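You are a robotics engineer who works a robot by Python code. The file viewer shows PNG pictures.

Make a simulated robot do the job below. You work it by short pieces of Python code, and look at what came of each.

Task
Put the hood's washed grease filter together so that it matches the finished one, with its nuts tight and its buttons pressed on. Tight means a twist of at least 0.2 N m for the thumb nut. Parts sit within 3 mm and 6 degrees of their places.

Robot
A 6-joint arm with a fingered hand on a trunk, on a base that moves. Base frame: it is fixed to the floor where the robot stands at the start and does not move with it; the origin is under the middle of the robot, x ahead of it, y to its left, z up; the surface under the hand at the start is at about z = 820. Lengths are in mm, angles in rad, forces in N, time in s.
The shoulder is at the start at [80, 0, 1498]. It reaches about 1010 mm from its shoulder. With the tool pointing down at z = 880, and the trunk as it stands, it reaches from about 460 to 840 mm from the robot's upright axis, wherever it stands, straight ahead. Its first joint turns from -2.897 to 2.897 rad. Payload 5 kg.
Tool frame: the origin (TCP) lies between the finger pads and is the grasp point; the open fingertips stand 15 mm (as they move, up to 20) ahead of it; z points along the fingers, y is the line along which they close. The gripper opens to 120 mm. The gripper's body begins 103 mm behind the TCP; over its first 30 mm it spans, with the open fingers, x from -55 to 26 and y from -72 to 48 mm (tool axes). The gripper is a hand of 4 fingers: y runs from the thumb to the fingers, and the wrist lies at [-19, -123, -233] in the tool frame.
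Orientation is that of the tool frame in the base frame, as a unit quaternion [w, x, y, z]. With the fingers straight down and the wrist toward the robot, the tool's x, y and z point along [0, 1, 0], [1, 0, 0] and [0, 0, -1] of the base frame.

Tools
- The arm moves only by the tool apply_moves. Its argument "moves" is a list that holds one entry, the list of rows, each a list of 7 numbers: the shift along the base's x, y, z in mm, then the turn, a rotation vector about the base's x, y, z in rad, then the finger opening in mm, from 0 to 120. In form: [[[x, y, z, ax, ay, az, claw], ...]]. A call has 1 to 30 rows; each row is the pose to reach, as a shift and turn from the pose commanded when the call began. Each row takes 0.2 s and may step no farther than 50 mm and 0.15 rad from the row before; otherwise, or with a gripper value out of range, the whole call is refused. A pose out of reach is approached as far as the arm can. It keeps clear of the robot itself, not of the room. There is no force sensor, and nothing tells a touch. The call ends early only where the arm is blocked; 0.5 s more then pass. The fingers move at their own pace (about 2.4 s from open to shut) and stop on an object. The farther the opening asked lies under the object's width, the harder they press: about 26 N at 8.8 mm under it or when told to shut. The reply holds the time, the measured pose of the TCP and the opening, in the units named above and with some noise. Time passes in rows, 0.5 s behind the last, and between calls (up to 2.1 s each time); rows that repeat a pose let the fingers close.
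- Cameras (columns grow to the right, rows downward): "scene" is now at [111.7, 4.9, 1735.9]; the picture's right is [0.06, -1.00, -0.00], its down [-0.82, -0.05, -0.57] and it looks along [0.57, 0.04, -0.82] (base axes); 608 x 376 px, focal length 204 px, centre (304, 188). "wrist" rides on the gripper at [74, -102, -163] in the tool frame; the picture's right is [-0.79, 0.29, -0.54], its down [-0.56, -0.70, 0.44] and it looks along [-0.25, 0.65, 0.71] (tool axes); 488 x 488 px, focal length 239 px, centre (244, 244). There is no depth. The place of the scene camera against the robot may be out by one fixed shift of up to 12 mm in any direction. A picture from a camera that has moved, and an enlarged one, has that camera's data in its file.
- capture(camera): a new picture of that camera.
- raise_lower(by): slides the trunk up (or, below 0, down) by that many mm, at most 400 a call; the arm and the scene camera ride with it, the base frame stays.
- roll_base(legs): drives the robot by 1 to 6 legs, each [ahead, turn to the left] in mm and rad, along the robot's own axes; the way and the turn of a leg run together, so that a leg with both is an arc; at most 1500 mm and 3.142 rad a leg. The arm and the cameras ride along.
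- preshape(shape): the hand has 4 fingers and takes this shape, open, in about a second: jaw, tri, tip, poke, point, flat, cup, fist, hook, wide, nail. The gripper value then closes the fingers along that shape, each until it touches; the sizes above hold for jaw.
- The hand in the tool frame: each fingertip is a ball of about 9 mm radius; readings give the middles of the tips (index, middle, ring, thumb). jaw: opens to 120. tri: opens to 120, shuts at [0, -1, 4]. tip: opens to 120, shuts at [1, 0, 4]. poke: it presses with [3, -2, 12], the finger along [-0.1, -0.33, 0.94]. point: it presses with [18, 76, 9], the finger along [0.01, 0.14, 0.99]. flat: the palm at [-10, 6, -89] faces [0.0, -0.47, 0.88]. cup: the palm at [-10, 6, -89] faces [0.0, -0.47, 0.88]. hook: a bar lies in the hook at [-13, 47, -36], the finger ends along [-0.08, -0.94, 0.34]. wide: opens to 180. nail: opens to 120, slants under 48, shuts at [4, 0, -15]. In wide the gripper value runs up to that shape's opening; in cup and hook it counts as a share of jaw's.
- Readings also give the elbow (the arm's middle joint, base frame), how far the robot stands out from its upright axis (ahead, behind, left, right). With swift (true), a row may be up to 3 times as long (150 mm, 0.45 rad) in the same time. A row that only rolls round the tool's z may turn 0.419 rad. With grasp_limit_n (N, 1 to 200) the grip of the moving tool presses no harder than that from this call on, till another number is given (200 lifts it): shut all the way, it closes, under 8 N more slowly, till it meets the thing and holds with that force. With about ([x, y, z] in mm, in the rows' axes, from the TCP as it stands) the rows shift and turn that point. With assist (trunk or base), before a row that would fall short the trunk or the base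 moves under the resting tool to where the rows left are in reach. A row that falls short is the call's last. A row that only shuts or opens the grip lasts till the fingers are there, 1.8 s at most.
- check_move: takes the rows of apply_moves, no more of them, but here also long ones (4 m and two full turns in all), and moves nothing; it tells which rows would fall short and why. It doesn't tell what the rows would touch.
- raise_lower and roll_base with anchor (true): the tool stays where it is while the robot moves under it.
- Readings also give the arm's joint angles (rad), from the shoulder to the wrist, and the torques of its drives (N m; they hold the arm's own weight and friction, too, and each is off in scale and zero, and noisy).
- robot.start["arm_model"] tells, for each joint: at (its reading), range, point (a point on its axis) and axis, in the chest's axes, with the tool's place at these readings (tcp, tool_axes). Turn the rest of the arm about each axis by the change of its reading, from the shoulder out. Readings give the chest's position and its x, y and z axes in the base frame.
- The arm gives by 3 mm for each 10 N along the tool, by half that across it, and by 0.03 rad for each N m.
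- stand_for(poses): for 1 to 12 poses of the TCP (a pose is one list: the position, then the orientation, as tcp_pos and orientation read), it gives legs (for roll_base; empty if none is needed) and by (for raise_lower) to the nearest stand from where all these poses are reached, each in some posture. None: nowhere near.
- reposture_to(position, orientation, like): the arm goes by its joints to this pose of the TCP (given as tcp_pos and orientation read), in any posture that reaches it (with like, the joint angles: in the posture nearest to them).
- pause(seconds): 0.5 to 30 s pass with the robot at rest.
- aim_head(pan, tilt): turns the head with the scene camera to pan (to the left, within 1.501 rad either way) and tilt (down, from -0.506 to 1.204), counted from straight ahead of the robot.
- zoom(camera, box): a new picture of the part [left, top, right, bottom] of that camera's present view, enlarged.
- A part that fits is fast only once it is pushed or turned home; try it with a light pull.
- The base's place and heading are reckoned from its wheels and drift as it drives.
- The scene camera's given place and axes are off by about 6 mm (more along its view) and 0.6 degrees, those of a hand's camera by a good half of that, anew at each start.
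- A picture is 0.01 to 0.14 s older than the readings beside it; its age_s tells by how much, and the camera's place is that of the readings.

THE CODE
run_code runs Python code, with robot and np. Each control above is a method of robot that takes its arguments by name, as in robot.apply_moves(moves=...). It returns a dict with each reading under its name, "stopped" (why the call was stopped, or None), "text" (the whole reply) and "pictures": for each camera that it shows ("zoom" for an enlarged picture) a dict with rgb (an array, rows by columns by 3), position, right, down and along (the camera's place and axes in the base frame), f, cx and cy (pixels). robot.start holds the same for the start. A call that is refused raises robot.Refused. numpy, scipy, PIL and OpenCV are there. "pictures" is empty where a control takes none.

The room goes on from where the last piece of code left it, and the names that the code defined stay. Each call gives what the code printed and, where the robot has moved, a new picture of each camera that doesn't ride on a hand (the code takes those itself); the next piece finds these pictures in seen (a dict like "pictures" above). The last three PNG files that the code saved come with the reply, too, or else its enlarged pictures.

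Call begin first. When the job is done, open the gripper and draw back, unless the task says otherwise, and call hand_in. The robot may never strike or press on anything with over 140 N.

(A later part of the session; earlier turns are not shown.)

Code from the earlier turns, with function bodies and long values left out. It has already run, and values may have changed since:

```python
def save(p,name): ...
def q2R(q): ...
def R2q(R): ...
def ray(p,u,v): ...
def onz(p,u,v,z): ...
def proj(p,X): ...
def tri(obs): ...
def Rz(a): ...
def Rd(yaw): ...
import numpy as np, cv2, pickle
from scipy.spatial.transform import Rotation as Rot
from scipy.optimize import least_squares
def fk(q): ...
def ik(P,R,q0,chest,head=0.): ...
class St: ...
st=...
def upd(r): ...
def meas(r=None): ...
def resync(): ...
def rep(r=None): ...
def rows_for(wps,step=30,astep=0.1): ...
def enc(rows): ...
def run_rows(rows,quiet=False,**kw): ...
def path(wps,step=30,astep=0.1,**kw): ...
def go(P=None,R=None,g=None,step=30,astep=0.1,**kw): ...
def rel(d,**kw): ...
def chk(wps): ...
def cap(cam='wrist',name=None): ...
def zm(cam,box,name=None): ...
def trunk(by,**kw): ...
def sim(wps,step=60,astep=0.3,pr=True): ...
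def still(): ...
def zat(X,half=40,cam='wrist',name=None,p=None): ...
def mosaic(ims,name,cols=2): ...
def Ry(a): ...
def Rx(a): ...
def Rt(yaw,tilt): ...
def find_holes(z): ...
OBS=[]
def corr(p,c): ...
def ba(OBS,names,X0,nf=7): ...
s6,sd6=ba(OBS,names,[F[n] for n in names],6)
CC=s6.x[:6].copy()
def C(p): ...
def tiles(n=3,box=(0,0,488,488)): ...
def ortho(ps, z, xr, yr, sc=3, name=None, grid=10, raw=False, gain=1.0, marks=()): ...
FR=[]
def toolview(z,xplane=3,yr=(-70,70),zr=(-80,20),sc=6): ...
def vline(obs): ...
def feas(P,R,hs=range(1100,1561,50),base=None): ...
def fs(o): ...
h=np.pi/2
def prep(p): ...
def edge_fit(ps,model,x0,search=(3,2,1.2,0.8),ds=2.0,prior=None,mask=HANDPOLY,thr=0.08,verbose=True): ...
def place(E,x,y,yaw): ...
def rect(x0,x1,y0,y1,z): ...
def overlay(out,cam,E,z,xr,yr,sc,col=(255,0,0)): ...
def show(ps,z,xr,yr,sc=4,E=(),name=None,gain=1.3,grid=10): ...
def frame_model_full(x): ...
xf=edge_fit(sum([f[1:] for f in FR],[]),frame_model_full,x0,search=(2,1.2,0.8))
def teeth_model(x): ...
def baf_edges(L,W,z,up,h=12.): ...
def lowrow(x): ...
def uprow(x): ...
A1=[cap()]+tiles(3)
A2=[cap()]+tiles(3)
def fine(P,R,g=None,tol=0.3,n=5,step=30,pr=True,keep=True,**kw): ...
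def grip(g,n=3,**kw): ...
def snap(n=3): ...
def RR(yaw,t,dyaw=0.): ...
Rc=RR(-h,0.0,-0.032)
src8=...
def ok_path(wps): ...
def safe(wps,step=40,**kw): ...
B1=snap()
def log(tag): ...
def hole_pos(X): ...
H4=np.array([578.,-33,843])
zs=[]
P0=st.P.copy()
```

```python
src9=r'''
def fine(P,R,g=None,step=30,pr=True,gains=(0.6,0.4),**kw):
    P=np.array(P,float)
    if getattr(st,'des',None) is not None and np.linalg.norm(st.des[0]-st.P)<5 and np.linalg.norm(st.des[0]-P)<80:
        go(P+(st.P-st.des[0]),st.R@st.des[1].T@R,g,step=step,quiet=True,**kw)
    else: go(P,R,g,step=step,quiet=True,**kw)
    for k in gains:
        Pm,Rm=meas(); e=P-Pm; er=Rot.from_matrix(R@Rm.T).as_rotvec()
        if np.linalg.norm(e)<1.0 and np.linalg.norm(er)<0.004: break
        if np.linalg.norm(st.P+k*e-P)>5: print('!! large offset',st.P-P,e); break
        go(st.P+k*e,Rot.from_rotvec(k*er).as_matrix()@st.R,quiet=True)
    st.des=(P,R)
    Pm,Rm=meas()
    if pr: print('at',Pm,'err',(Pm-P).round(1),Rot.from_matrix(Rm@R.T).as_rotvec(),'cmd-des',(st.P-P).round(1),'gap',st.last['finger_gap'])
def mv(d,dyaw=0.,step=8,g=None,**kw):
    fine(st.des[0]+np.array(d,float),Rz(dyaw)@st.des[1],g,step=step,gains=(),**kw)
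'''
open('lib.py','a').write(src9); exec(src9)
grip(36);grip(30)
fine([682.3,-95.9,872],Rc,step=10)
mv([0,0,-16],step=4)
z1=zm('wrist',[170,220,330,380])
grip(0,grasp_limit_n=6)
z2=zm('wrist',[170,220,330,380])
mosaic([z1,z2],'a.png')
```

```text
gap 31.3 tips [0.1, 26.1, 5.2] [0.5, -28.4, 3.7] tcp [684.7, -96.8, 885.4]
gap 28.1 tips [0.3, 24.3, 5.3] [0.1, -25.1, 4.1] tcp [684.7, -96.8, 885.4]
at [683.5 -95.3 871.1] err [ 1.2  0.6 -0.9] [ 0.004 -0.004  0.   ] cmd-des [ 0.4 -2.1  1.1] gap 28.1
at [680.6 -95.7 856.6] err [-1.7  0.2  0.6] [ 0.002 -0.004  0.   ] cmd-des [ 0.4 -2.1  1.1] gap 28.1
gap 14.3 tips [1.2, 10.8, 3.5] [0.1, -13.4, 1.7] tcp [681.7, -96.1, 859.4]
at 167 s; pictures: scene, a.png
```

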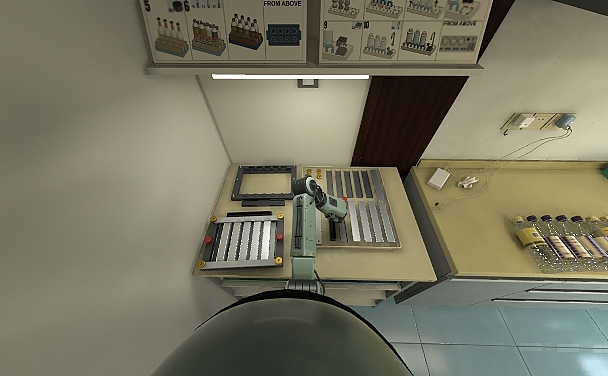

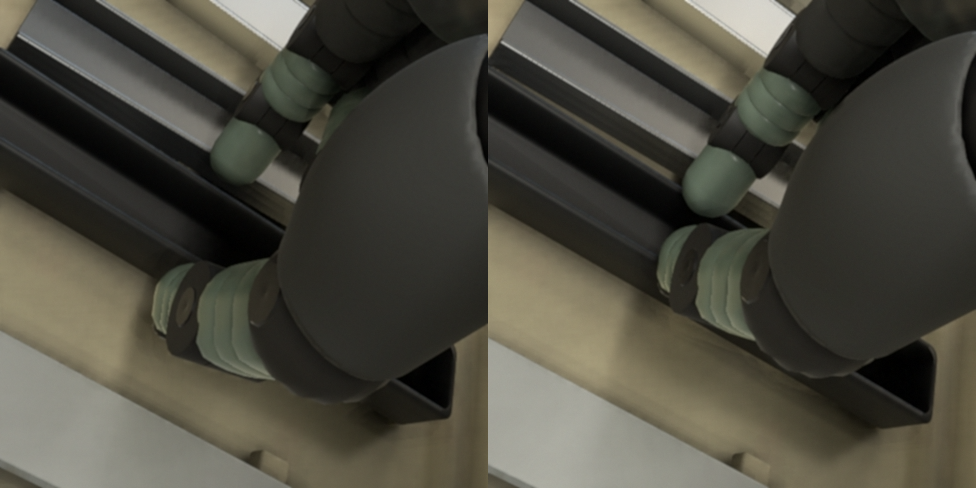

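```python
B2=snap(); rep(); print(st.last['fingertips'],st.last['joint torques'])
za=zm('wrist',[90,190,330,430]); zb=zm('wrist',[200,250,290,340])
mosaic([za,zb],'a.png'); zat([683,-97,850],22,'scene','b.png');
```

```text
t 167.4 tcp [681.6 -96.  859.4] err [-1.12  1.96  2.28] rot [-0.001 -0.005 -0.005] gap 13.8 q [0.03, 0.279, 0.0, 1.597, -0.668, -1.813, 1.388] elb [331.5, 38.1, 1028.8] stop None
[[3.4, 11.2, 4.6], [-11.3, -3.2, -68.6], [-33.0, -5.9, -77.0], [0.1, -13.4, 1.7]] [0.3, 14.05, 1.99, 7.4, 0.33, 0.84, 0.21]
at 167 s; pictures: scene, a.png, b.png
```

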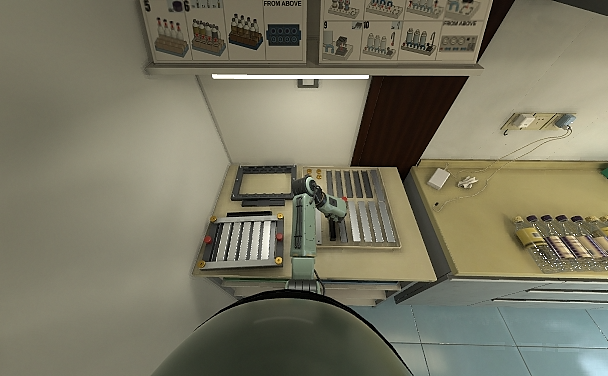

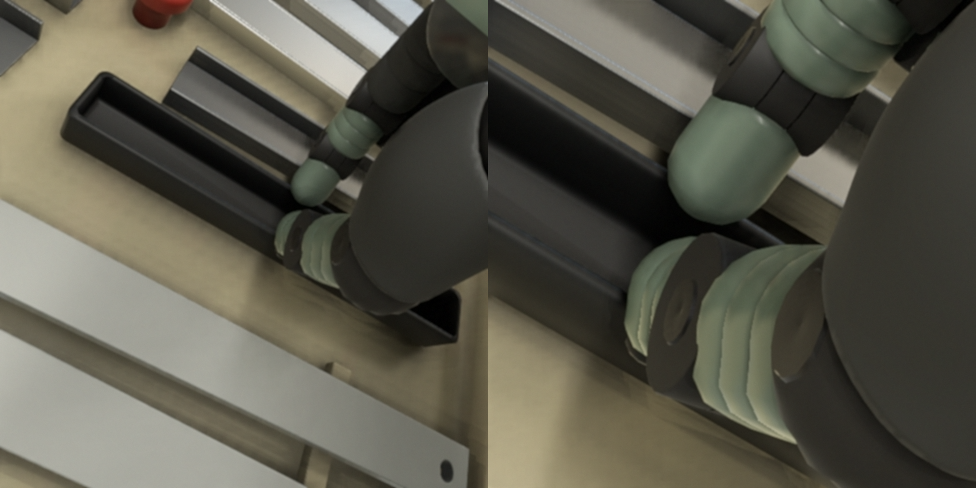

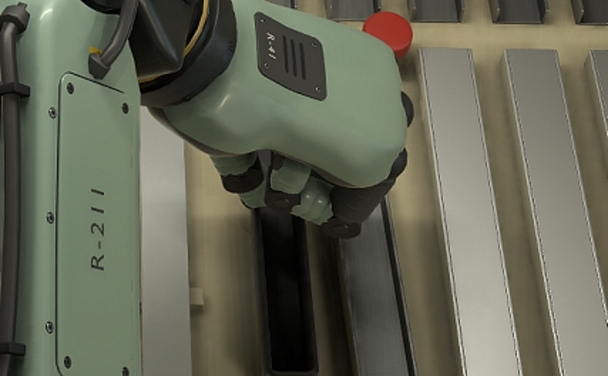

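```python
go(st.P+[0,0,12],step=3,quiet=True); grip(40); go(st.P+[0,0,60],step=20)
z=zm('wrist',[90,150,330,390],'a.png')
# candidate calibration views around the bars' holes
HOLES=dict(h1=[871,-13.8,843],h2=[869.8,-42,843],h3=[580,7,843],h4=[579.6,-31.7,843])
cams=[]
rng=np.random.default_rng(1); chest=np.array(st.last['chest position'])
cand=[]
for k in range(1500):
    yaw=rng.uniform(-1.7,1.7); R=Rx(rng.uniform(-0.7,0.7))@Ry(rng.uniform(-0.8,0.5))@Rd(yaw)
    tgt=np.array([870,-28,843.]) if k%2 else np.array([580,-12,843.])
    # target seen at pixel (u,v) of the free part of the picture
    u,v=rng.uniform(90,200),rng.uniform(150,330); dist=rng.uniform(230,300)
    dcam=np.array([-0.25,0.65,0.71])+np.array([-0.79,0.29,-0.54])*(u-244)/239+np.array([-0.56,-0.70,0.44])*(v-244)/239; dcam/=np.linalg.norm(dcam)
    P=tgt-R@(np.array([74,-102,-163])+dcam*dist)
    corners=np.array([[x,y,zz] for x in(-60,30) for y in(-70,60) for zz in(-155,-20)]+[[0,35,16],[0,-35,16],[100,-125,-163]])@R.T+P
    if corners[:,2].min()<905 or corners[:,0].max()>1010 or -(R@dcam)[2]<0.55: continue
    q,e,pts=ik(P,R,[0.2,0.5,0,1.5,0.4*np.sign(yaw),-1.5,-yaw],chest)
    if e<0.05 and abs(q[5])<1.9 and q[5]<-0.4 and q[3]>0.4 and pts[3][2]>1000 and pts[5][2]>1000: cand.append((P,R,q,k%2))
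    if len(cand)>=120: break
print(len(cand),k); zz=np.array([c[1][2] for c in cand]); print(zz.mean(0),zz.std(0))
```

```text
gap 39.1 tips [0.6, 28.7, 5.3] [-0.2, -30.5, 2.6] tcp [682.7, -96.5, 868.7]
t 171.2 tcp [682.7 -94.  927.8] err [-0.02  3.96 -1.32] rot [ 0.005 -0.003 -0.003] gap 39.1 q [0.028, 0.326, 0.0, 1.737, -0.705, -1.96, 1.264] elb [349.8, 38.4, 1033.9] stop None
120 929
[-0.377  0.01  -0.854] [0.223 0.265 0.089]
at 171 s; pictures: scene, a.png
```

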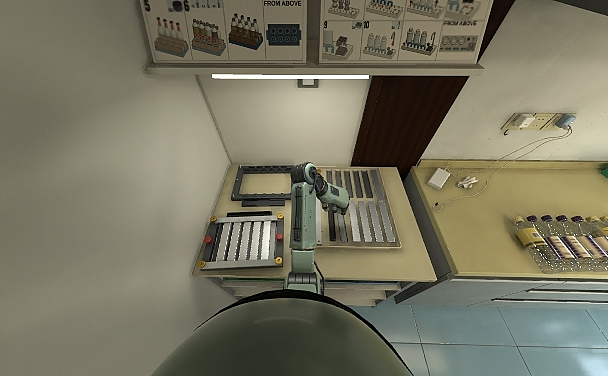

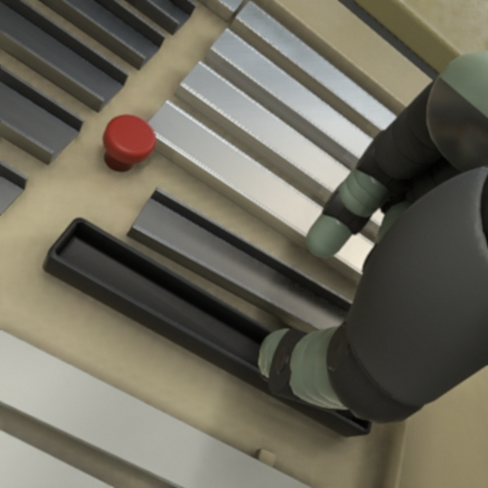

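```python
HC=np.array([[x,y,zz] for x in(-60,30) for y in(-70,60) for zz in(-155,-20)]+[[0,35,16],[0,-35,16],[100,-125,-163]])
def low_ok(wps,zmin=895):
    for P,R,g in rows_for(wps,30,0.15):
        c=HC@R.T+P
        if c[:,2].min()<zmin or c[:,0].max()>1020: return False
    return True
feat=np.array([np.r_[c[1][2]*3,c[1][0]*0.7,c[3]*1.0] for c in cand]); sel=[0]
while len(sel)<26:
    d=np.min(np.linalg.norm(feat[:,None]-feat[sel][None],axis=2),1); sel.append(int(d.argmax()))
todo=[cand[i] for i in sel]; CAL2=[]
while todo:
    q=np.array(st.last['joint angles']); todo.sort(key=lambda c:np.linalg.norm(c[2]-q))
    done=False
    for j,c in enumerate(todo[:5]):
        wps=[(c[0],c[1],None)]
        if low_ok(wps) and not ok_path(wps):
            path(wps,step=45,astep=0.14,quiet=True); still(); p=cap(); d={'full':p,'tcp':meas(),'cmd':(st.P.copy(),st.R.copy())}
            for n in (('h1','h2') if c[3] else ('h3','h4')): d[n]=zat(np.array(HOLES[n],float),40,p=p)
            CAL2.append(d); todo.pop(j); done=True; break
    if not done: break
print(len(CAL2),len(todo)); rep()
tl=[];OBS2=[]
for i,d in enumerate(CAL2):
    for n in HOLES:
        if n in d:
            z=d[n]; hs=find_holes(z); pr=proj(C(z),np.array(HOLES[n],float)); im=z['rgb'].copy()
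            if hs:
                hh=min(hs,key=lambda q:np.hypot(q[0]-pr[0],q[1]-pr[1]))
                if np.hypot(hh[0]-pr[0],hh[1]-pr[1])<35: OBS2.append((100+i,n,z,hh[0],hh[1])); cv2.drawMarker(im,(int(hh[0]),int(hh[1])),(255,0,0),cv2.MARKER_CROSS,12,1)
            u,v=np.clip(pr.astype(int),50,437); im=im[v-50:v+50,u-50:u+50].copy(); cv2.putText(im,f'{i}{n}',(2,12),0,0.4,(255,0,255),1); tl.append(im)
mosaic(tl,'a.png',10)
```

```text
!!! time: 205.5
tcp_pos: [620.6, -92.8, 938.6]
orientation: [0.261, 0.785, 0.561, 0.021]
finger_gap: 38.9
shape: tip
fingertips: [[0.6, 28.7, 5.3], [-11.4, -4.5, -56.1], [-32.6, -8.4, -66.1], [-0.2, -30.5, 2.6]]
joint angles: [0.134, -0.295, 0.0, 2.227, -0.454, -0.887, 0.18]
joint torques: [1.81, 5.5, 1.78, 11.37, -0.26, 2.24, 0.36]
elbow: [102.3, 50.9, 1006.5]
out of reach, approached as far as the arm can: row 4 (row 4: the arm would meet the robot's body; short by 7.0 mm and 0.017 rad)
joints allow a turn about the tool's z of: [1.745, -1.745]
trunk travel left (down, up): [-687.0, 153.0]
robot x, y, heading: [103.2, 40.5, 0.002]
stands out: [564.0, 296.0, 338.0, 338.0]
chest position: [101.6, 40.9, 1407.6]
chest axes: [[1.0, 0.0003, -0.0002], [-0.0003, 1.0, 0.0001], [0.0002, -0.0001, 1.0]]
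head pan, tilt: [-0.002, 0.901]
t 205.5 tcp [620.6 -92.8 938.6] err [96.667 -2.543 -4.715] rot [ 0.256 -0.141 -0.053] gap 38.9 q [0.134, -0.295, 0.0, 2.227, -0.454, -0.887, 0.18] elb [102.3, 50.9, 1006.5] stop None
Traceback (most recent call last):
  File "code46", line 17, in <module>
    path(wps,step=45,astep=0.14,quiet=True); still(); p=cap(); d={'full':p,'tcp':meas(),'cmd':(st.P.copy(),st.R.copy())}
    ~~~~^^^^^^^^^^^^^^^^^^^^^^^^^^^^^^^^^^^
RuntimeError: move stopped
at 205 s; pictures: scene, 553_zoom.png, 557_zoom.png, 558_zoom.png
```

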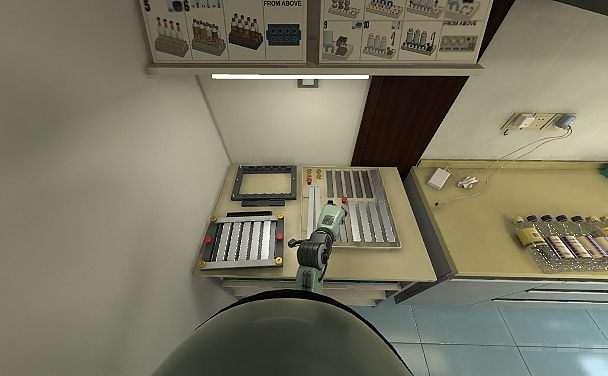

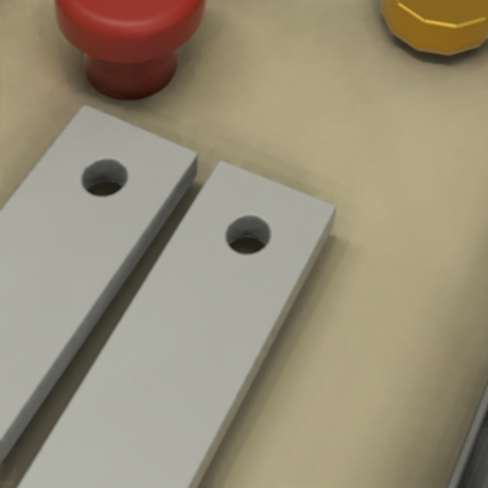

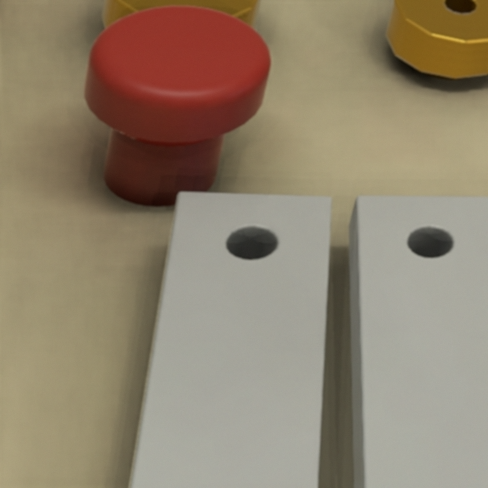

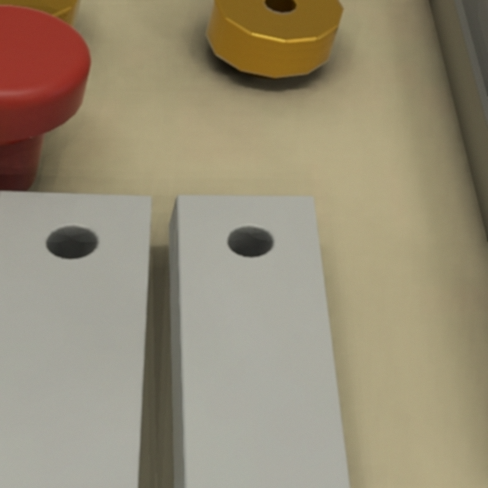

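```python
print(len(CAL2),len(todo))
todo=[c for c in todo if c[2][1]>0.0]; print(len(todo))
go([700,-90,960],Rt(0,0.3),step=30)
def q1_ok(wps):
    q=np.array(st.last['joint angles']);chest=np.array(st.last['chest position'])
    for P,R,g in rows_for(wps,40,0.2):
        q,e,pts=ik(P,R,q,chest)
        if q[1]<-0.1: return False
    return True
while todo:
    q=np.array(st.last['joint angles']); todo.sort(key=lambda c:np.linalg.norm(c[2]-q))
    done=False
    for j,c in enumerate(todo[:6]):
        wps=[(c[0],c[1],None)]
        if low_ok(wps) and not ok_path(wps) and q1_ok(wps):
            path(wps,step=45,astep=0.14,quiet=True); still(); p=cap(); d={'full':p,'tcp':meas(),'cmd':(st.P.copy(),st.R.copy())}
            for n in (('h1','h2') if c[3] else ('h3','h4')): d[n]=zat(np.array(HOLES[n],float),40,p=p)
            CAL2.append(d); todo.pop(j); done=True; break
    if not done: break
print(len(CAL2),len(todo)); rep()
tl=[];OBS2=[]
for i,d in enumerate(CAL2):
    for n in HOLES:
        if n in d:
            z=d[n]; hs=find_holes(z); pr=proj(C(z),np.array(HOLES[n],float)); im=z['rgb'].copy()
            if hs:
                hh=min(hs,key=lambda q:np.hypot(q[0]-pr[0],q[1]-pr[1]))
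                if np.hypot(hh[0]-pr[0],hh[1]-pr[1])<35: OBS2.append((100+i,n,z,hh[0],hh[1])); cv2.drawMarker(im,(int(hh[0]),int(hh[1])),(255,0,0),cv2.MARKER_CROSS,12,1)
            u,v=np.clip(pr.astype(int),50,437); im=im[v-50:v+50,u-50:u+50].copy(); cv2.putText(im,f'{i}{n}',(2,12),0,0.4,(255,0,255),1); tl.append(im)
mosaic(tl,'a.png',10)
```

```text
16 10
4
t 206.9 tcp [698.2 -89.5 960.6] err [-1.8  0.5  0.6] rot [-0.003  0.005  0.001] gap 38.9 q [0.426, 0.038, 0.0, 2.084, 0.36, -1.248, -0.382] elb [228.8, 17.7, 1003.0] stop None
20 0
t 216.9 tcp [ 867.  -127.4  948.2] err [-2.242 -2.058  0.891] rot [ 0.006  0.    -0.   ] gap 38.9 q [0.264, 1.077, 0.0, 0.503, -0.073, -1.508, 0.435] elb [546.3, -55.6, 1248.9] stop None
at 217 s; pictures: scene, a.png
```

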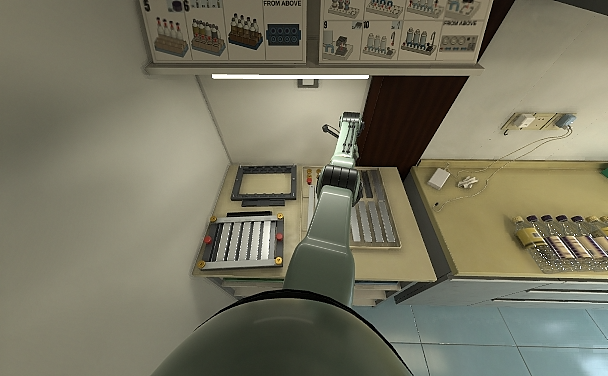

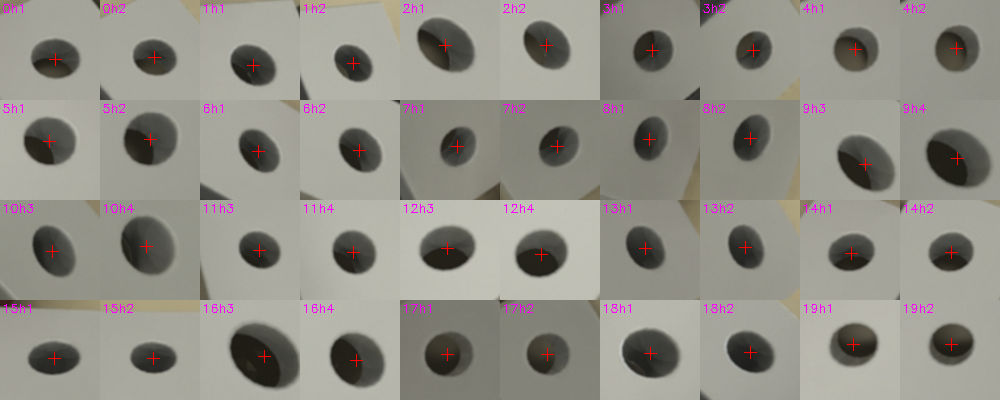

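```python
ALL=OBS+OBS2; names=sorted(set(o[1] for o in ALL)); vids=sorted(set(o[0] for o in ALL))
X0=[HOLES[n] if n in HOLES else s6.x[6:].reshape(-1,3)[['h1','h2','n1','n2','n3','n4'].index(n)] for n in names]
def ba2(nf):
    nX=3*len(names)
    def f(x):
        c=x[:nf];X=x[nf:nf+nX].reshape(-1,3);V=x[nf+nX:].reshape(-1,3);res=[]
        for i,n,z,u,v in ALL:
            q=corr(z,c); P=X[names.index(n)]+V[vids.index(i)]; dist=(P-q['position'])@q['along']
            res+=list((proj(q,P)-[u,v])*dist/q['f']/0.15)
        return np.r_[res,V.ravel()/0.65,c[:3]/3,c[3:6]/0.006,c[6:]/0.005]
    s=least_squares(f,np.r_[np.zeros(nf),np.ravel(X0),np.zeros(3*len(vids))],x_scale='jac')
    sd=np.sqrt(np.diag(np.linalg.inv(s.jac.T@s.jac)))
    print(nf,'c',s.x[:nf].round(4).tolist(),'sd',sd[:nf].round(4).tolist(),'cost',round(s.cost,1),'Vrms',s.x[nf+nX:].std().round(2))
    print(dict(zip(names,s.x[nf:nf+nX].reshape(-1,3).round(1).tolist())),sd[nf:nf+3]); return s
sA=ba2(6); sB=ba2(7)
# camera in tool frame (as given)
T=[];RRs=[]
for d in CAL2:
    P,R=d['tcp'];p=d['full'];T.append(R.T@(p['position']-P));RRs.append(Rot.from_matrix(R.T@np.stack([p['right'],p['down'],p['along']],1)))
CT=np.mean(T,0);CR=Rot.concatenate(RRs).mean().as_matrix();print(CT,np.std(T,0),CR.T)
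E=np.array([d['tcp'][0]-d['cmd'][0] for d in CAL2]);print('meas-cmd',E.mean(0),E.std(0))
go([800,-80,980],Rt(0,0.1),step=40,quiet=True)
tips=[];ims=[]
for g in (110,70,30):
    grip(g); tips.append(st.last['fingertips'])
    for t in (tips[-1][0],tips[-1][3]):
        pc=dict(position=CT,right=CR[:,0],down=CR[:,1],along=CR[:,2],f=238.7,cx=244,cy=244)
        u,v=proj(pc,np.array(t)); z=zm('wrist',[u-40,v-40,u+40,v+40]); im=z['rgb'].copy()
        for cc,col in ((CC,(255,0,0)),(sA.x[:6],(0,0,255))):
            q=corr(dict(z,position=CT,right=CR[:,0],down=CR[:,1],along=CR[:,2]),cc); uv=proj(q,np.array(t)); dist=np.linalg.norm(np.array(t)-q['position'])
            cv2.circle(im,(int(uv[0]),int(uv[1])),int((8.6 if t[1]>0 else 10.3)*q['f']/dist),col,1)
        ims.append(im[84:404,84:404])
mosaic(ims,'a.png',2)
```

```text
6 c [-0.3441, 0.9669, -1.2313, -0.0021, -0.0031, 0.0005] sd [0.6243, 0.5308, 0.5188, 0.0018, 0.002, 0.0016] cost 25.1 Vrms 0.49
{'h1': [870.9, -12.8, 841.5], 'h2': [869.9, -41.0, 841.5], 'h3': [580.4, 7.3, 841.5], 'h4': [578.9, -31.6, 841.5], 'n1': [983.1, -2.5, 841.6], 'n2': [981.2, -54.4, 841.8], 'n3': [943.0, -1.3, 841.8], 'n4': [941.4, -53.2, 841.5]} [0.218 0.218 0.422]
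7 c [-0.3708, 0.9754, -0.9444, -0.002, -0.0029, 0.0006, -0.0013] sd [0.6266, 0.5306, 0.8272, 0.0018, 0.0021, 0.0016, 0.0029] cost 25.0 Vrms 0.49
{'h1': [870.9, -12.8, 841.6], 'h2': [869.9, -41.0, 841.5], 'h3': [580.4, 7.3, 841.6], 'h4': [578.9, -31.6, 841.6], 'n1': [983.2, -2.5, 841.6], 'n2': [981.3, -54.4, 841.8], 'n3': [943.0, -1.3, 841.8], 'n4': [941.4, -53.2, 841.5]} [0.218 0.218 0.423]
[  73.257 -101.926 -163.302] [0.858 0.666 0.957] [[-0.79   0.289 -0.542]
 [-0.56  -0.7    0.443]
 [-0.252  0.653  0.715]]
meas-cmd [-0.716  0.528 -0.171] [1.196 1.066 1.463]
gap 108.4 tips [0.0, 64.0, 4.4] [0.0, -64.7, 3.8] tcp [798.6, -81.1, 982.6]
gap 70.5 tips [-0.2, 44.2, 4.7] [0.4, -44.3, 3.8] tcp [798.6, -81.1, 982.6]
gap 31.6 tips [1.5, 23.2, 5.1] [0.4, -25.3, 2.3] tcp [798.6, -81.1, 982.6]
at 225 s; pictures: scene, a.png
```

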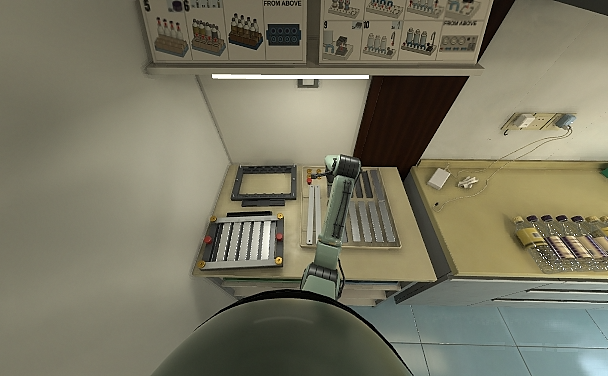

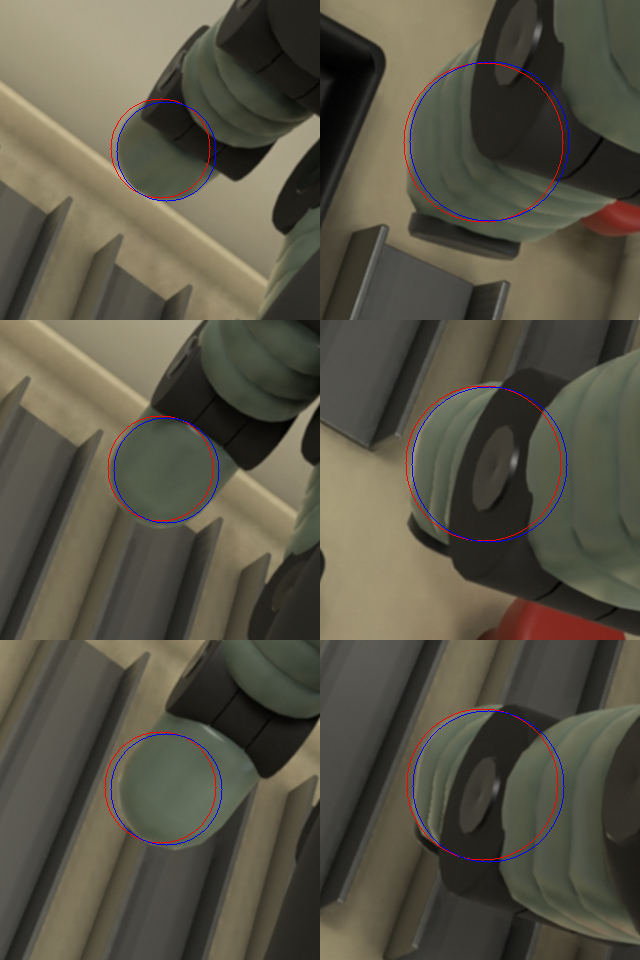

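```python
CC=sA.x[:6].copy()
xf=edge_fit(sum([f[1:] for f in FR],[]),frame_model_full,xf+np.array([0,1,0,-1.5,0,0,0,0,0,-1.5]),search=(2,1.2,0.8)); print(xf); FX=xf[:3].copy()
for f in FR: print(edge_fit(f[1:],lambda x:frame_model_full(np.r_[x,xf[3:]]),xf[:3],search=(2,1.2,0.8)))
safe([([700,-100,930],Rt(-1.0,0.1),None),([682.3,-96.4,890],Rc,30)])
B3=snap()
mosaic([show(A,847.6,(570,800),(-165,-65),4,gain=2.0) for A in (A1,A2,B3)],'a.png',3)
```

```text
fit n 2442 med|r| 0.1
[910.599 226.417   0.007 846.262 109.754 159.277 103.701 131.602  69.454 825.929]
fit n 973 med|r| 0.03
[910.606 226.598   0.008]
fit n 574 med|r| 0.09
[910.716 226.368   0.009]
fit n 440 med|r| 0.09
[910.369 225.78    0.007]
fit n 470 med|r| 0.07
[910.87  226.62    0.006]
at 229 s; pictures: scene, a.png
```

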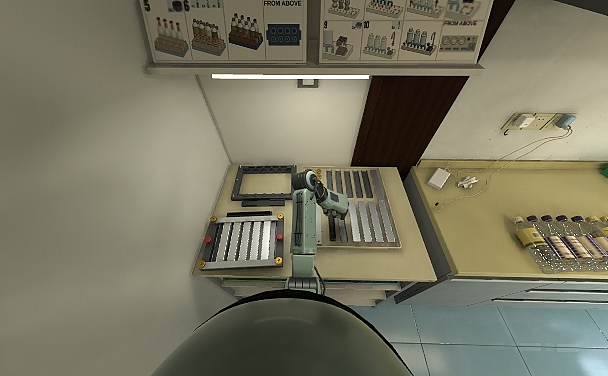

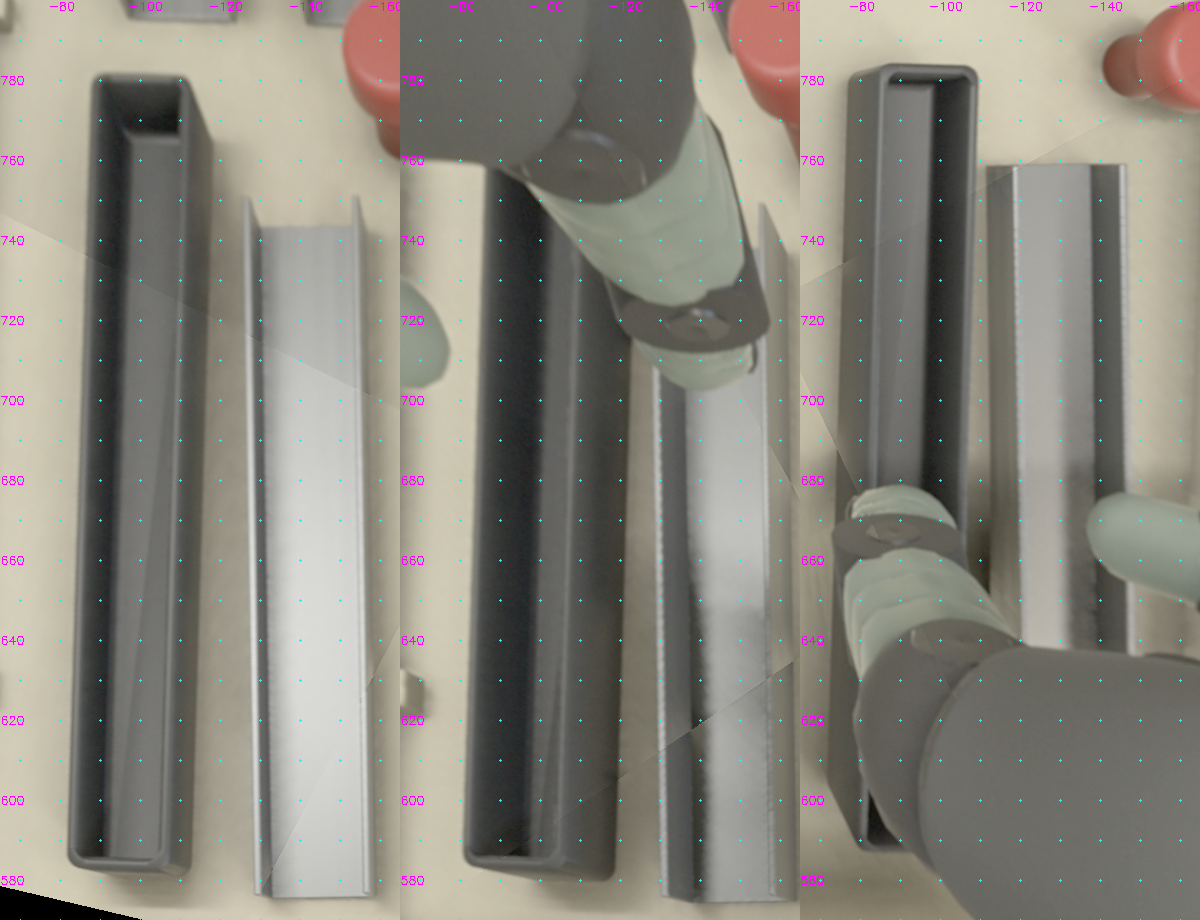

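```python
HOLES={n:sA.x[6:6+3*len(names)].reshape(-1,3)[names.index(n)] for n in names}
P0=st.P.copy()
for k in range(7):
    z,hh=hole_pos(HOLES['h4']); Pm,Rm=meas()
    print((onz(C(z),hh[0],hh[1],841.5)-HOLES['h4'])[:2].round(1),'meas-cmd',(Pm-st.P).round(1),'cam-tcp',(z['position']-Pm-Rm@CT).round(1),st.last['chest position'],st.last['robot x, y, heading'])
    go(P0+[0,0,3*((k+1)%2)],quiet=True)
cap('scene','a.png');
```

```text
[ 4.1 -0.1] meas-cmd [-2.6 -2.6  1.9] cam-tcp [ 3.3  0.6 -1.3] [100.9, 41.2, 1406.7] [103.2, 40.5, 0.002]
[0.1 0. ] meas-cmd [-1.8 -1.8  2.4] cam-tcp [0.3 0.4 0.2] [100.8, 41.2, 1406.7] [103.2, 40.5, 0.002]
[ 0.3 -0.6] meas-cmd [-1.8 -1.4  1.7] cam-tcp [ 0.9 -1.   0.6] [100.8, 41.2, 1406.7] [103.2, 40.5, 0.002]
[0.8 0.4] meas-cmd [-0.3 -2.   2. ] cam-tcp [0.  0.2 0.2] [100.7, 41.2, 1406.7] [103.2, 40.5, 0.002]
[0.1 0.4] meas-cmd [-1.7 -1.1  2. ] cam-tcp [0.8 0.  0.9] [100.7, 41.2, 1406.7] [103.2, 40.5, 0.002]
[-0.8  0. ] meas-cmd [-1.5 -0.8  4.2] cam-tcp [ 0.8 -0.8 -0.2] [100.7, 41.2, 1406.8] [103.2, 40.5, 0.002]
[ 1.3 -1.5] meas-cmd [-1.5 -1.5  2.1] cam-tcp [ 2.3 -1.7  0.8] [100.8, 41.2, 1406.7] [103.2, 40.5, 0.002]
at 233 s; pictures: scene, a.png
```

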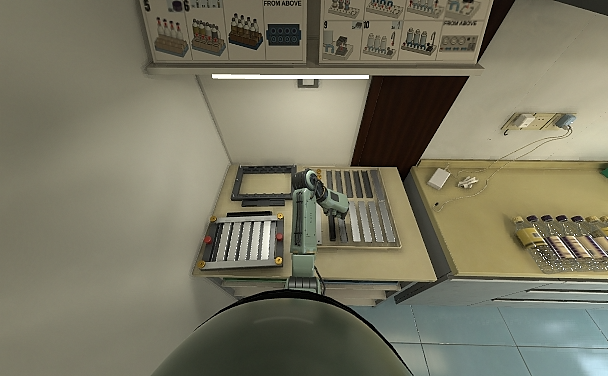

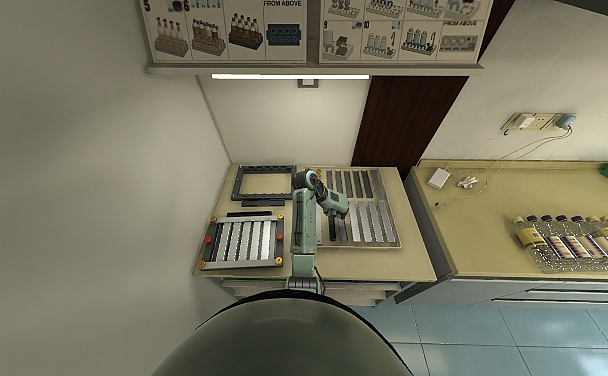

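```python
CT=np.array([73.5,-101.9,-163.3])
src10=r'''
def toolest(p):
    Pm,Rm=meas(); Cp=np.stack([p['right'],p['down'],p['along']],1)
    Re=Rot.from_matrix([Rm,Cp@CR.T]).mean().as_matrix()
    Pe=0.65*Pm+0.35*(p['position']-Re@CT)
    return Pe,Re
def setpose(ps,Pe,Re):
    for p in ps:
        p['position']=Pe+Re@CT; p['right'],p['down'],p['along']=(Re@CR).T; p['tool']=(Pe,Re)
    return ps
def snap(n=3,box=(0,0,488,488)):
    still(); p=cap(); Pe,Re=toolest(p); ps=setpose([p]+tiles(n,box),Pe,Re)
    ps[0]['cmd']=(st.P.copy(),st.R.copy()); ps[0]['tips']=st.last['fingertips']
    print('tool',Pe.round(1),'cmd-tool',(st.P-Pe).round(1),'rot',Rot.from_matrix(st.R@Re.T).as_rotvec(),'gap',st.last['finger_gap'])
    return ps
def aim(ps,P,R=None,g=None,step=5,**kw):
    # move so that the tool of snapshot ps comes to P,R (in the frame of that snapshot)
    Pe,Re=ps[0]['tool']; Pc,Rc_=ps[0]['cmd']
    R2=Rc_ if R is None else R@Re.T@Rc_
    return go(Pc+np.array(P,float)-Pe,R2,g,step=step,quiet=True,**kw)
def rot90(im): return np.ascontiguousarray(np.rot90(im))
'''
open('lib.py','a').write(src10); exec(src10)
go([684,-95,868],Rc,29,step=8,quiet=True)
B3=snap()
def cupE(x,y,yaw,z=847.5): return place(rect(-98.7,98.7,-12.25,12.25,z),x,y,yaw)
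show(B3,847.5,(570,800),(-150,-60),5,cupE(682.5,-95.7,-0.032),'a.png',gain=2);
```

```text
tool [681.8 -94.9 870.9] cmd-tool [ 2.2 -0.1 -2.9] rot [ 0.     0.    -0.001] gap 29.8
at 235 s; pictures: scene, a.png
```

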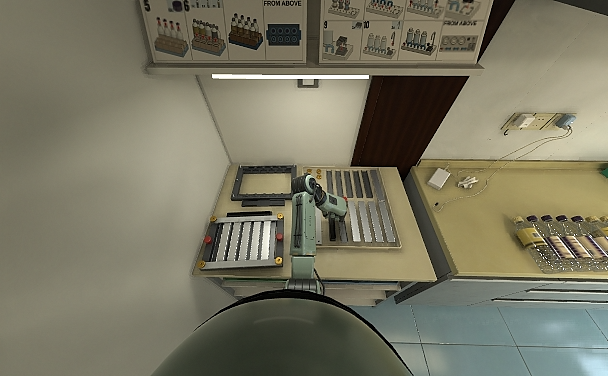

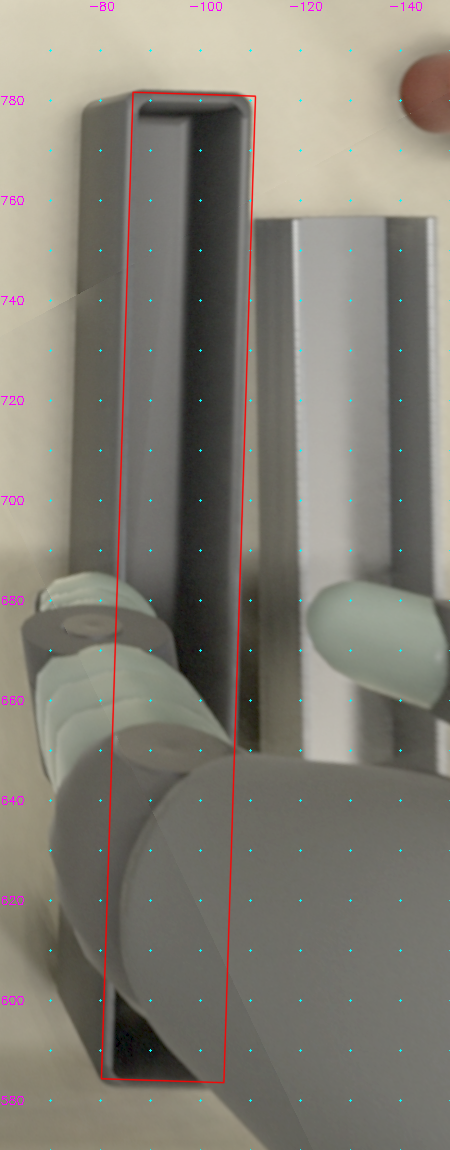

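```python
aim(B3,[682.5,-94.2,851.3],step=4); rep()
z1=zm('wrist',[170,220,330,380])
grip(18,grasp_limit_n=5); rep()
z2=zm('wrist',[170,220,330,380])
mosaic([z1,z2],'a.png')
```

```text
t 236.0 tcp [682.5 -96.  849.6] err [-2.197 -1.736  1.195] rot [0.    0.002 0.002] gap 29.6 q [0.028, 0.278, 0.0, 1.573, -0.665, -1.796, 1.401] elb [328.0, 36.8, 1026.3] stop None
gap 20.6 tips [1.4, 19.3, 5.5] [-0.3, -20.2, 3.7] tcp [682.6, -96.1, 849.6]
t 237.3 tcp [682.6 -96.1 849.6] err [-2.097 -1.836  1.195] rot [-0.    -0.     0.002] gap 20.6 q [0.03, 0.278, 0.0, 1.573, -0.663, -1.796, 1.401] elb [330.2, 35.5, 1024.3] stop None
at 237 s; pictures: scene, a.png
```

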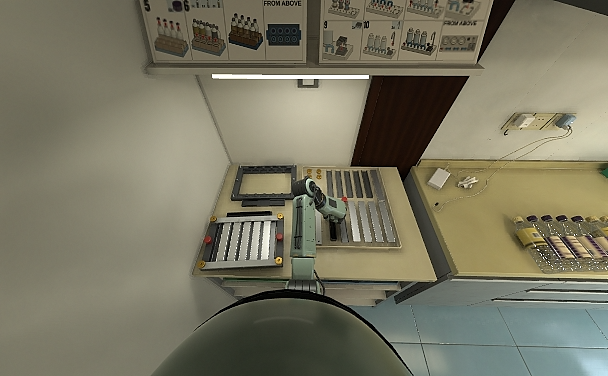

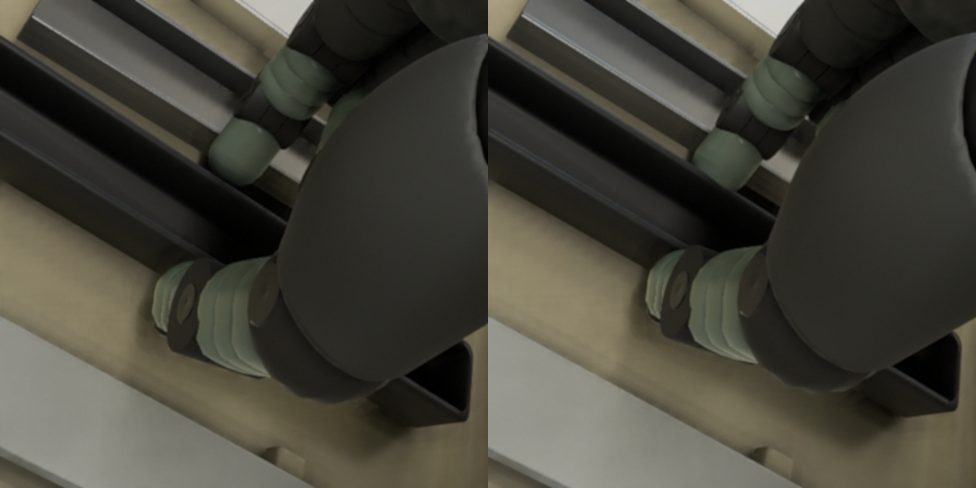

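```python
G0=snap()
go(st.P+[0,0,20],step=5,quiet=True)
G1=snap()
def as_at(ps,ref):
    return setpose([dict(p) for p in ps],*ref[0]['tool'])
mosaic([show(A,847.5,(570,800),(-150,-60),5,cupE(682.5,-96,-0.03),gain=2) for A in (G0,as_at(G1,G0))],'a.png');print(st.last['fingertips'])
```

```text
tool [682.5 -96.1 849.9] cmd-tool [ 2.2  1.8 -1.5] rot [-0.001 -0.    -0.002] gap 20.6
tool [683.  -95.9 870.6] cmd-tool [ 1.7  1.6 -2.2] rot [-0.001 -0.    -0.001] gap 20.6
[[1.4, 19.3, 5.5], [-11.0, -2.7, -67.2], [-33.0, -5.9, -75.5], [-0.3, -20.2, 3.7]]
at 239 s; pictures: scene, a.png
```

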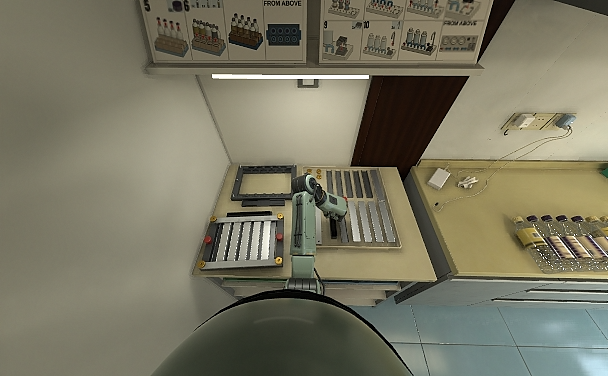

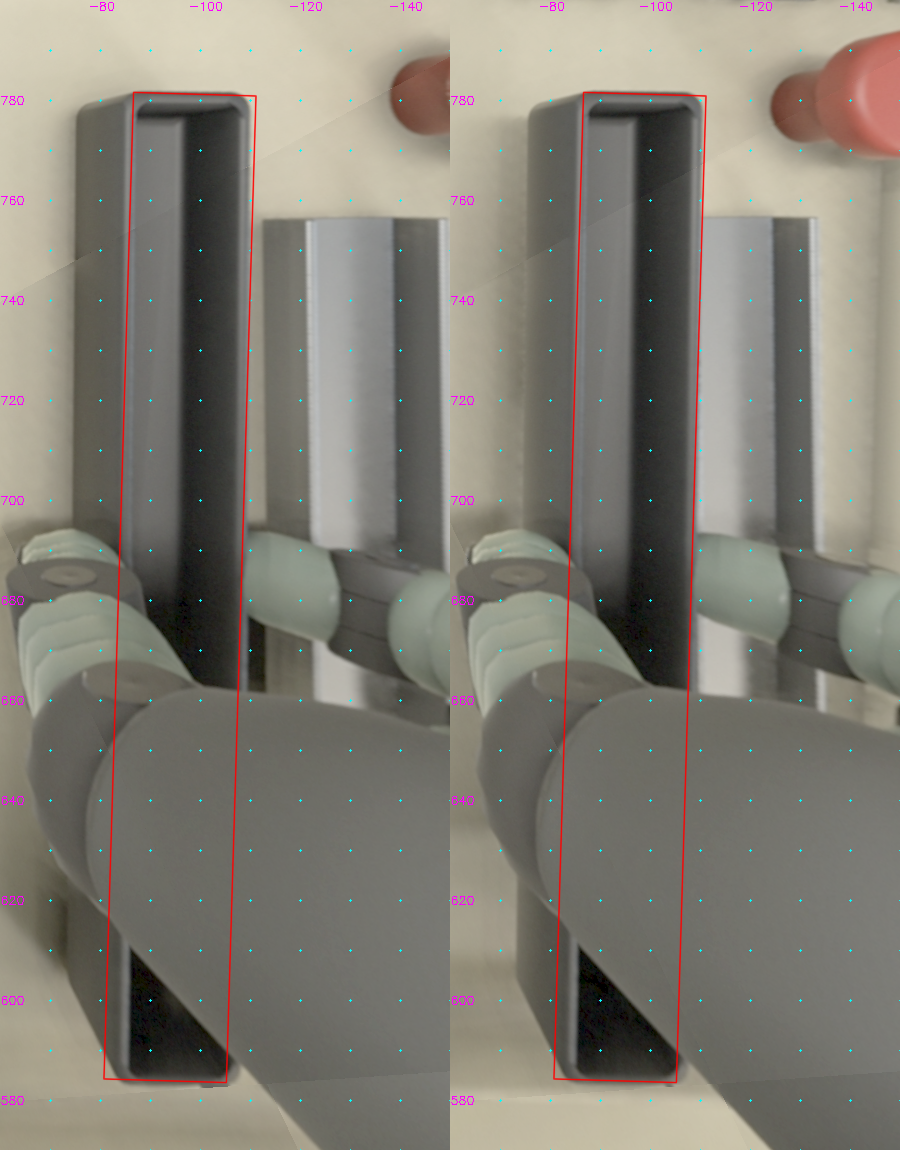

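```python
def holder_model(x):
    xc,yc,hx,hy,z=x;E=[]
    for w in (0,3):
        for s_ in (-1,1):
            E.append([(xc-hx-w,yc+s_*(hy+w),z),(xc+hx+w,yc+s_*(hy+w),z)])
            for s2 in (-1,1): E.append([(xc+s_*(hx+w),yc+s2*35,z),(xc+s_*(hx+w),yc+s2*hy,z)])
    return place(E,*FX)
xh=edge_fit(sum([f[1:] for f in FR],[]),holder_model,[-126.7,0,13.9,100.8,835.3],search=(1.2,0.8),thr=0.04);print(xh)
src11=r'''
def fmodel(x): return frame_model_full(np.r_[x[:3],xf[3:]])
def hold(ps,x,y,z,yaw):
    Pe,Re=ps[0]['tool']; st.obj=(Re.T@(np.array([x,y,z])-Pe),Re.T@Rz(yaw))
def tool_for(P,Ro):
    t,r=st.obj; R=Ro@r.T; return np.array(P,float)-R@t,R
def objE(ps,E):
    Pe,Re=ps[0]['tool']; t,r=st.obj; return (np.array(E,float)@r.T+t)@Re.T+Pe
def fpt(fx,x,y,z): return Rz(fx[2])@[x,y,0]+[fx[0],fx[1],z]
'''
open('lib.py','a').write(src11); exec(src11)
hold(G0,682.4,-96.4,847.5,-0.010)
Pt,Rtg=tool_for(fpt(FX,xh[0],xh[1],875),Rz(h+FX[2])); print(Pt,Rtg.round(3))
safe([(st.P+[0,0,60],None,None),([760,40,935],Rd(-0.6),None),(Pt+[0,0,55],Rtg,None)],step=30,astep=0.08)
safe([(Pt,Rtg,None)],step=15)
H0=snap()
fx=edge_fit(H0[1:],fmodel,FX,search=(3,2,1.2,0.8));print(fx)
FXs=FX.copy();FX=fx;Eh=holder_model(xh);FX=FXs
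show(H0,846.3,(750,860),(100,400),4,np.concatenate([fmodel(fx),Eh,objE(H0,rect(-98.7,98.7,-12.25,12.25,0))]),'a.png',gain=2);
```

```text
fit n 505 med|r| 0.07
[-127.52     0.11    13.955  100.494  836.122]
[782.747 225.661 877.369] [[ 0.013  1.    -0.001]
 [ 1.    -0.013 -0.   ]
 [-0.    -0.001 -1.   ]]
tool [781.5 224.3 878.9] cmd-tool [ 1.2  1.4 -1.5] rot [-0.004 -0.007 -0.004] gap 21.1
fit n 472 med|r| 0.14
[910.236 225.773   0.007]
at 247 s; pictures: scene, a.png
```

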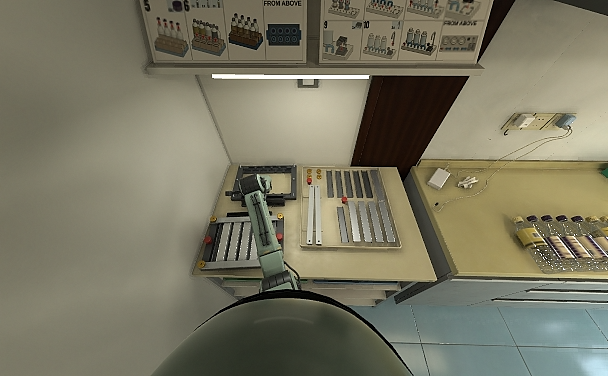

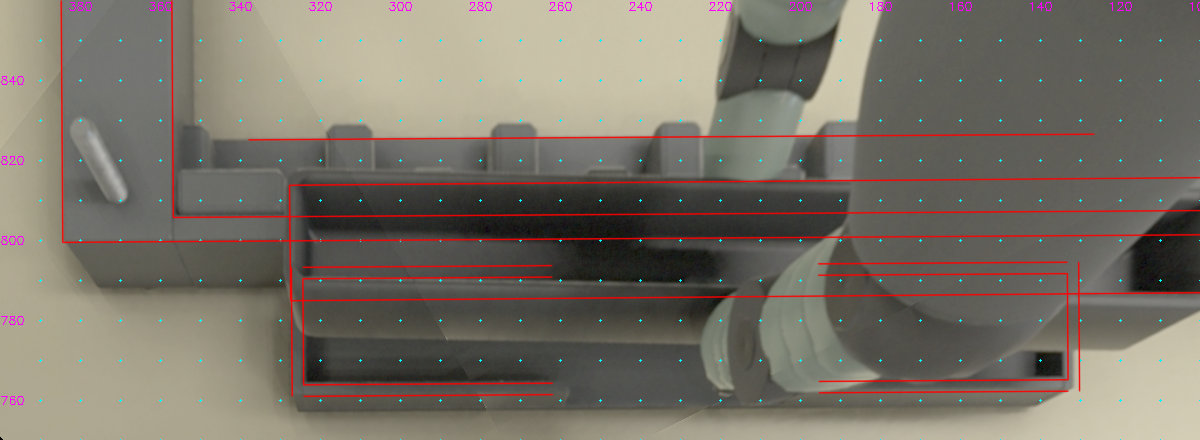

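```python
mosaic([show(as_at(A,G0),847.5,(570,800),(-150,-60),5,cupE(682.4,-96.4,-0.01),gain=2) for A in (G1,H0)],'a.png');print(st.last['fingertips'])
zat([783,225,860],32,'scene','b.png');
```

```text
[[1.4, 19.3, 5.5], [-11.0, -2.7, -67.2], [-33.0, -5.9, -75.5], [1.1, -21.0, 4.1]]
at 247 s; pictures: a.png, b.png
```

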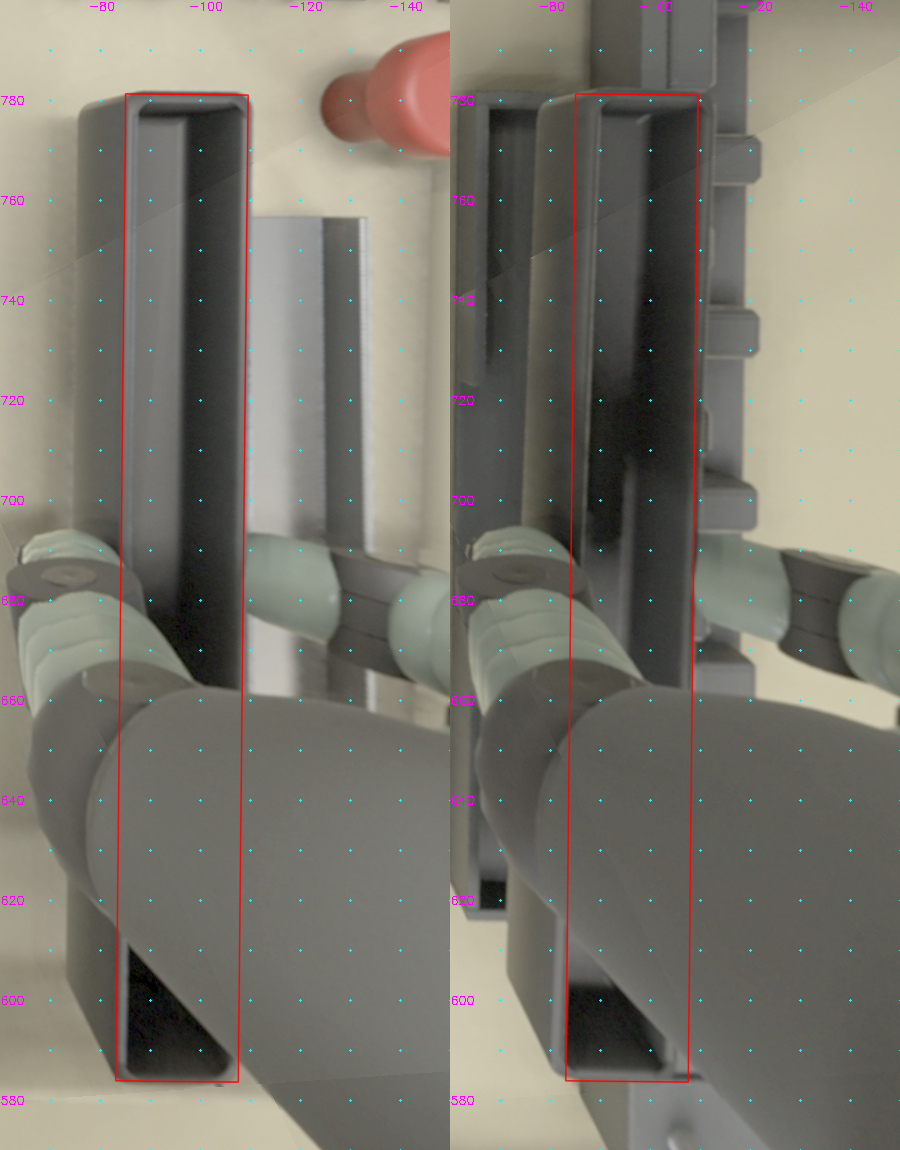

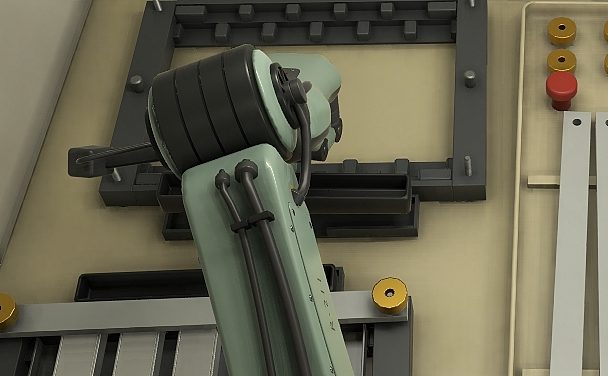

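```python
hold(G0,682.9,-96.4,847.5,-0.041)
Pt,Rtg=tool_for(fpt(fx,xh[0],xh[1],859.5),Rz(h+fx[2]))
aim(H0,Pt,Rtg,step=5)
H1=snap()
fx=edge_fit(H1[1:],fmodel,FX,search=(3,2,1.2,0.8));print(fx)
def resid(ps,P,Ro):
    Pe,Re=ps[0]['tool']; t,r=st.obj
    print('obj-target',(Pe+Re@t-P).round(1),'rot',Rot.from_matrix(Re@r@Ro.T).as_rotvec())
resid(H1,fpt(fx,xh[0],xh[1],859.5),Rz(h+fx[2]))
mosaic([show(as_at(H1,G0),847.5,(570,800),(-150,-60),5,cupE(682.9,-96.4,-0.041),gain=2)],'a.png',1)
```

```text
tool [782.9 225.1 862.1] cmd-tool [ 0.7  0.9 -1.7] rot [ 0.003 -0.008  0.002] gap 21.1
fit n 476 med|r| 0.12
[910.7   226.204   0.007]
obj-target [0.1 0.1 0.2] rot [-0.006  0.001 -0.006]
at 249 s; pictures: scene, a.png
```

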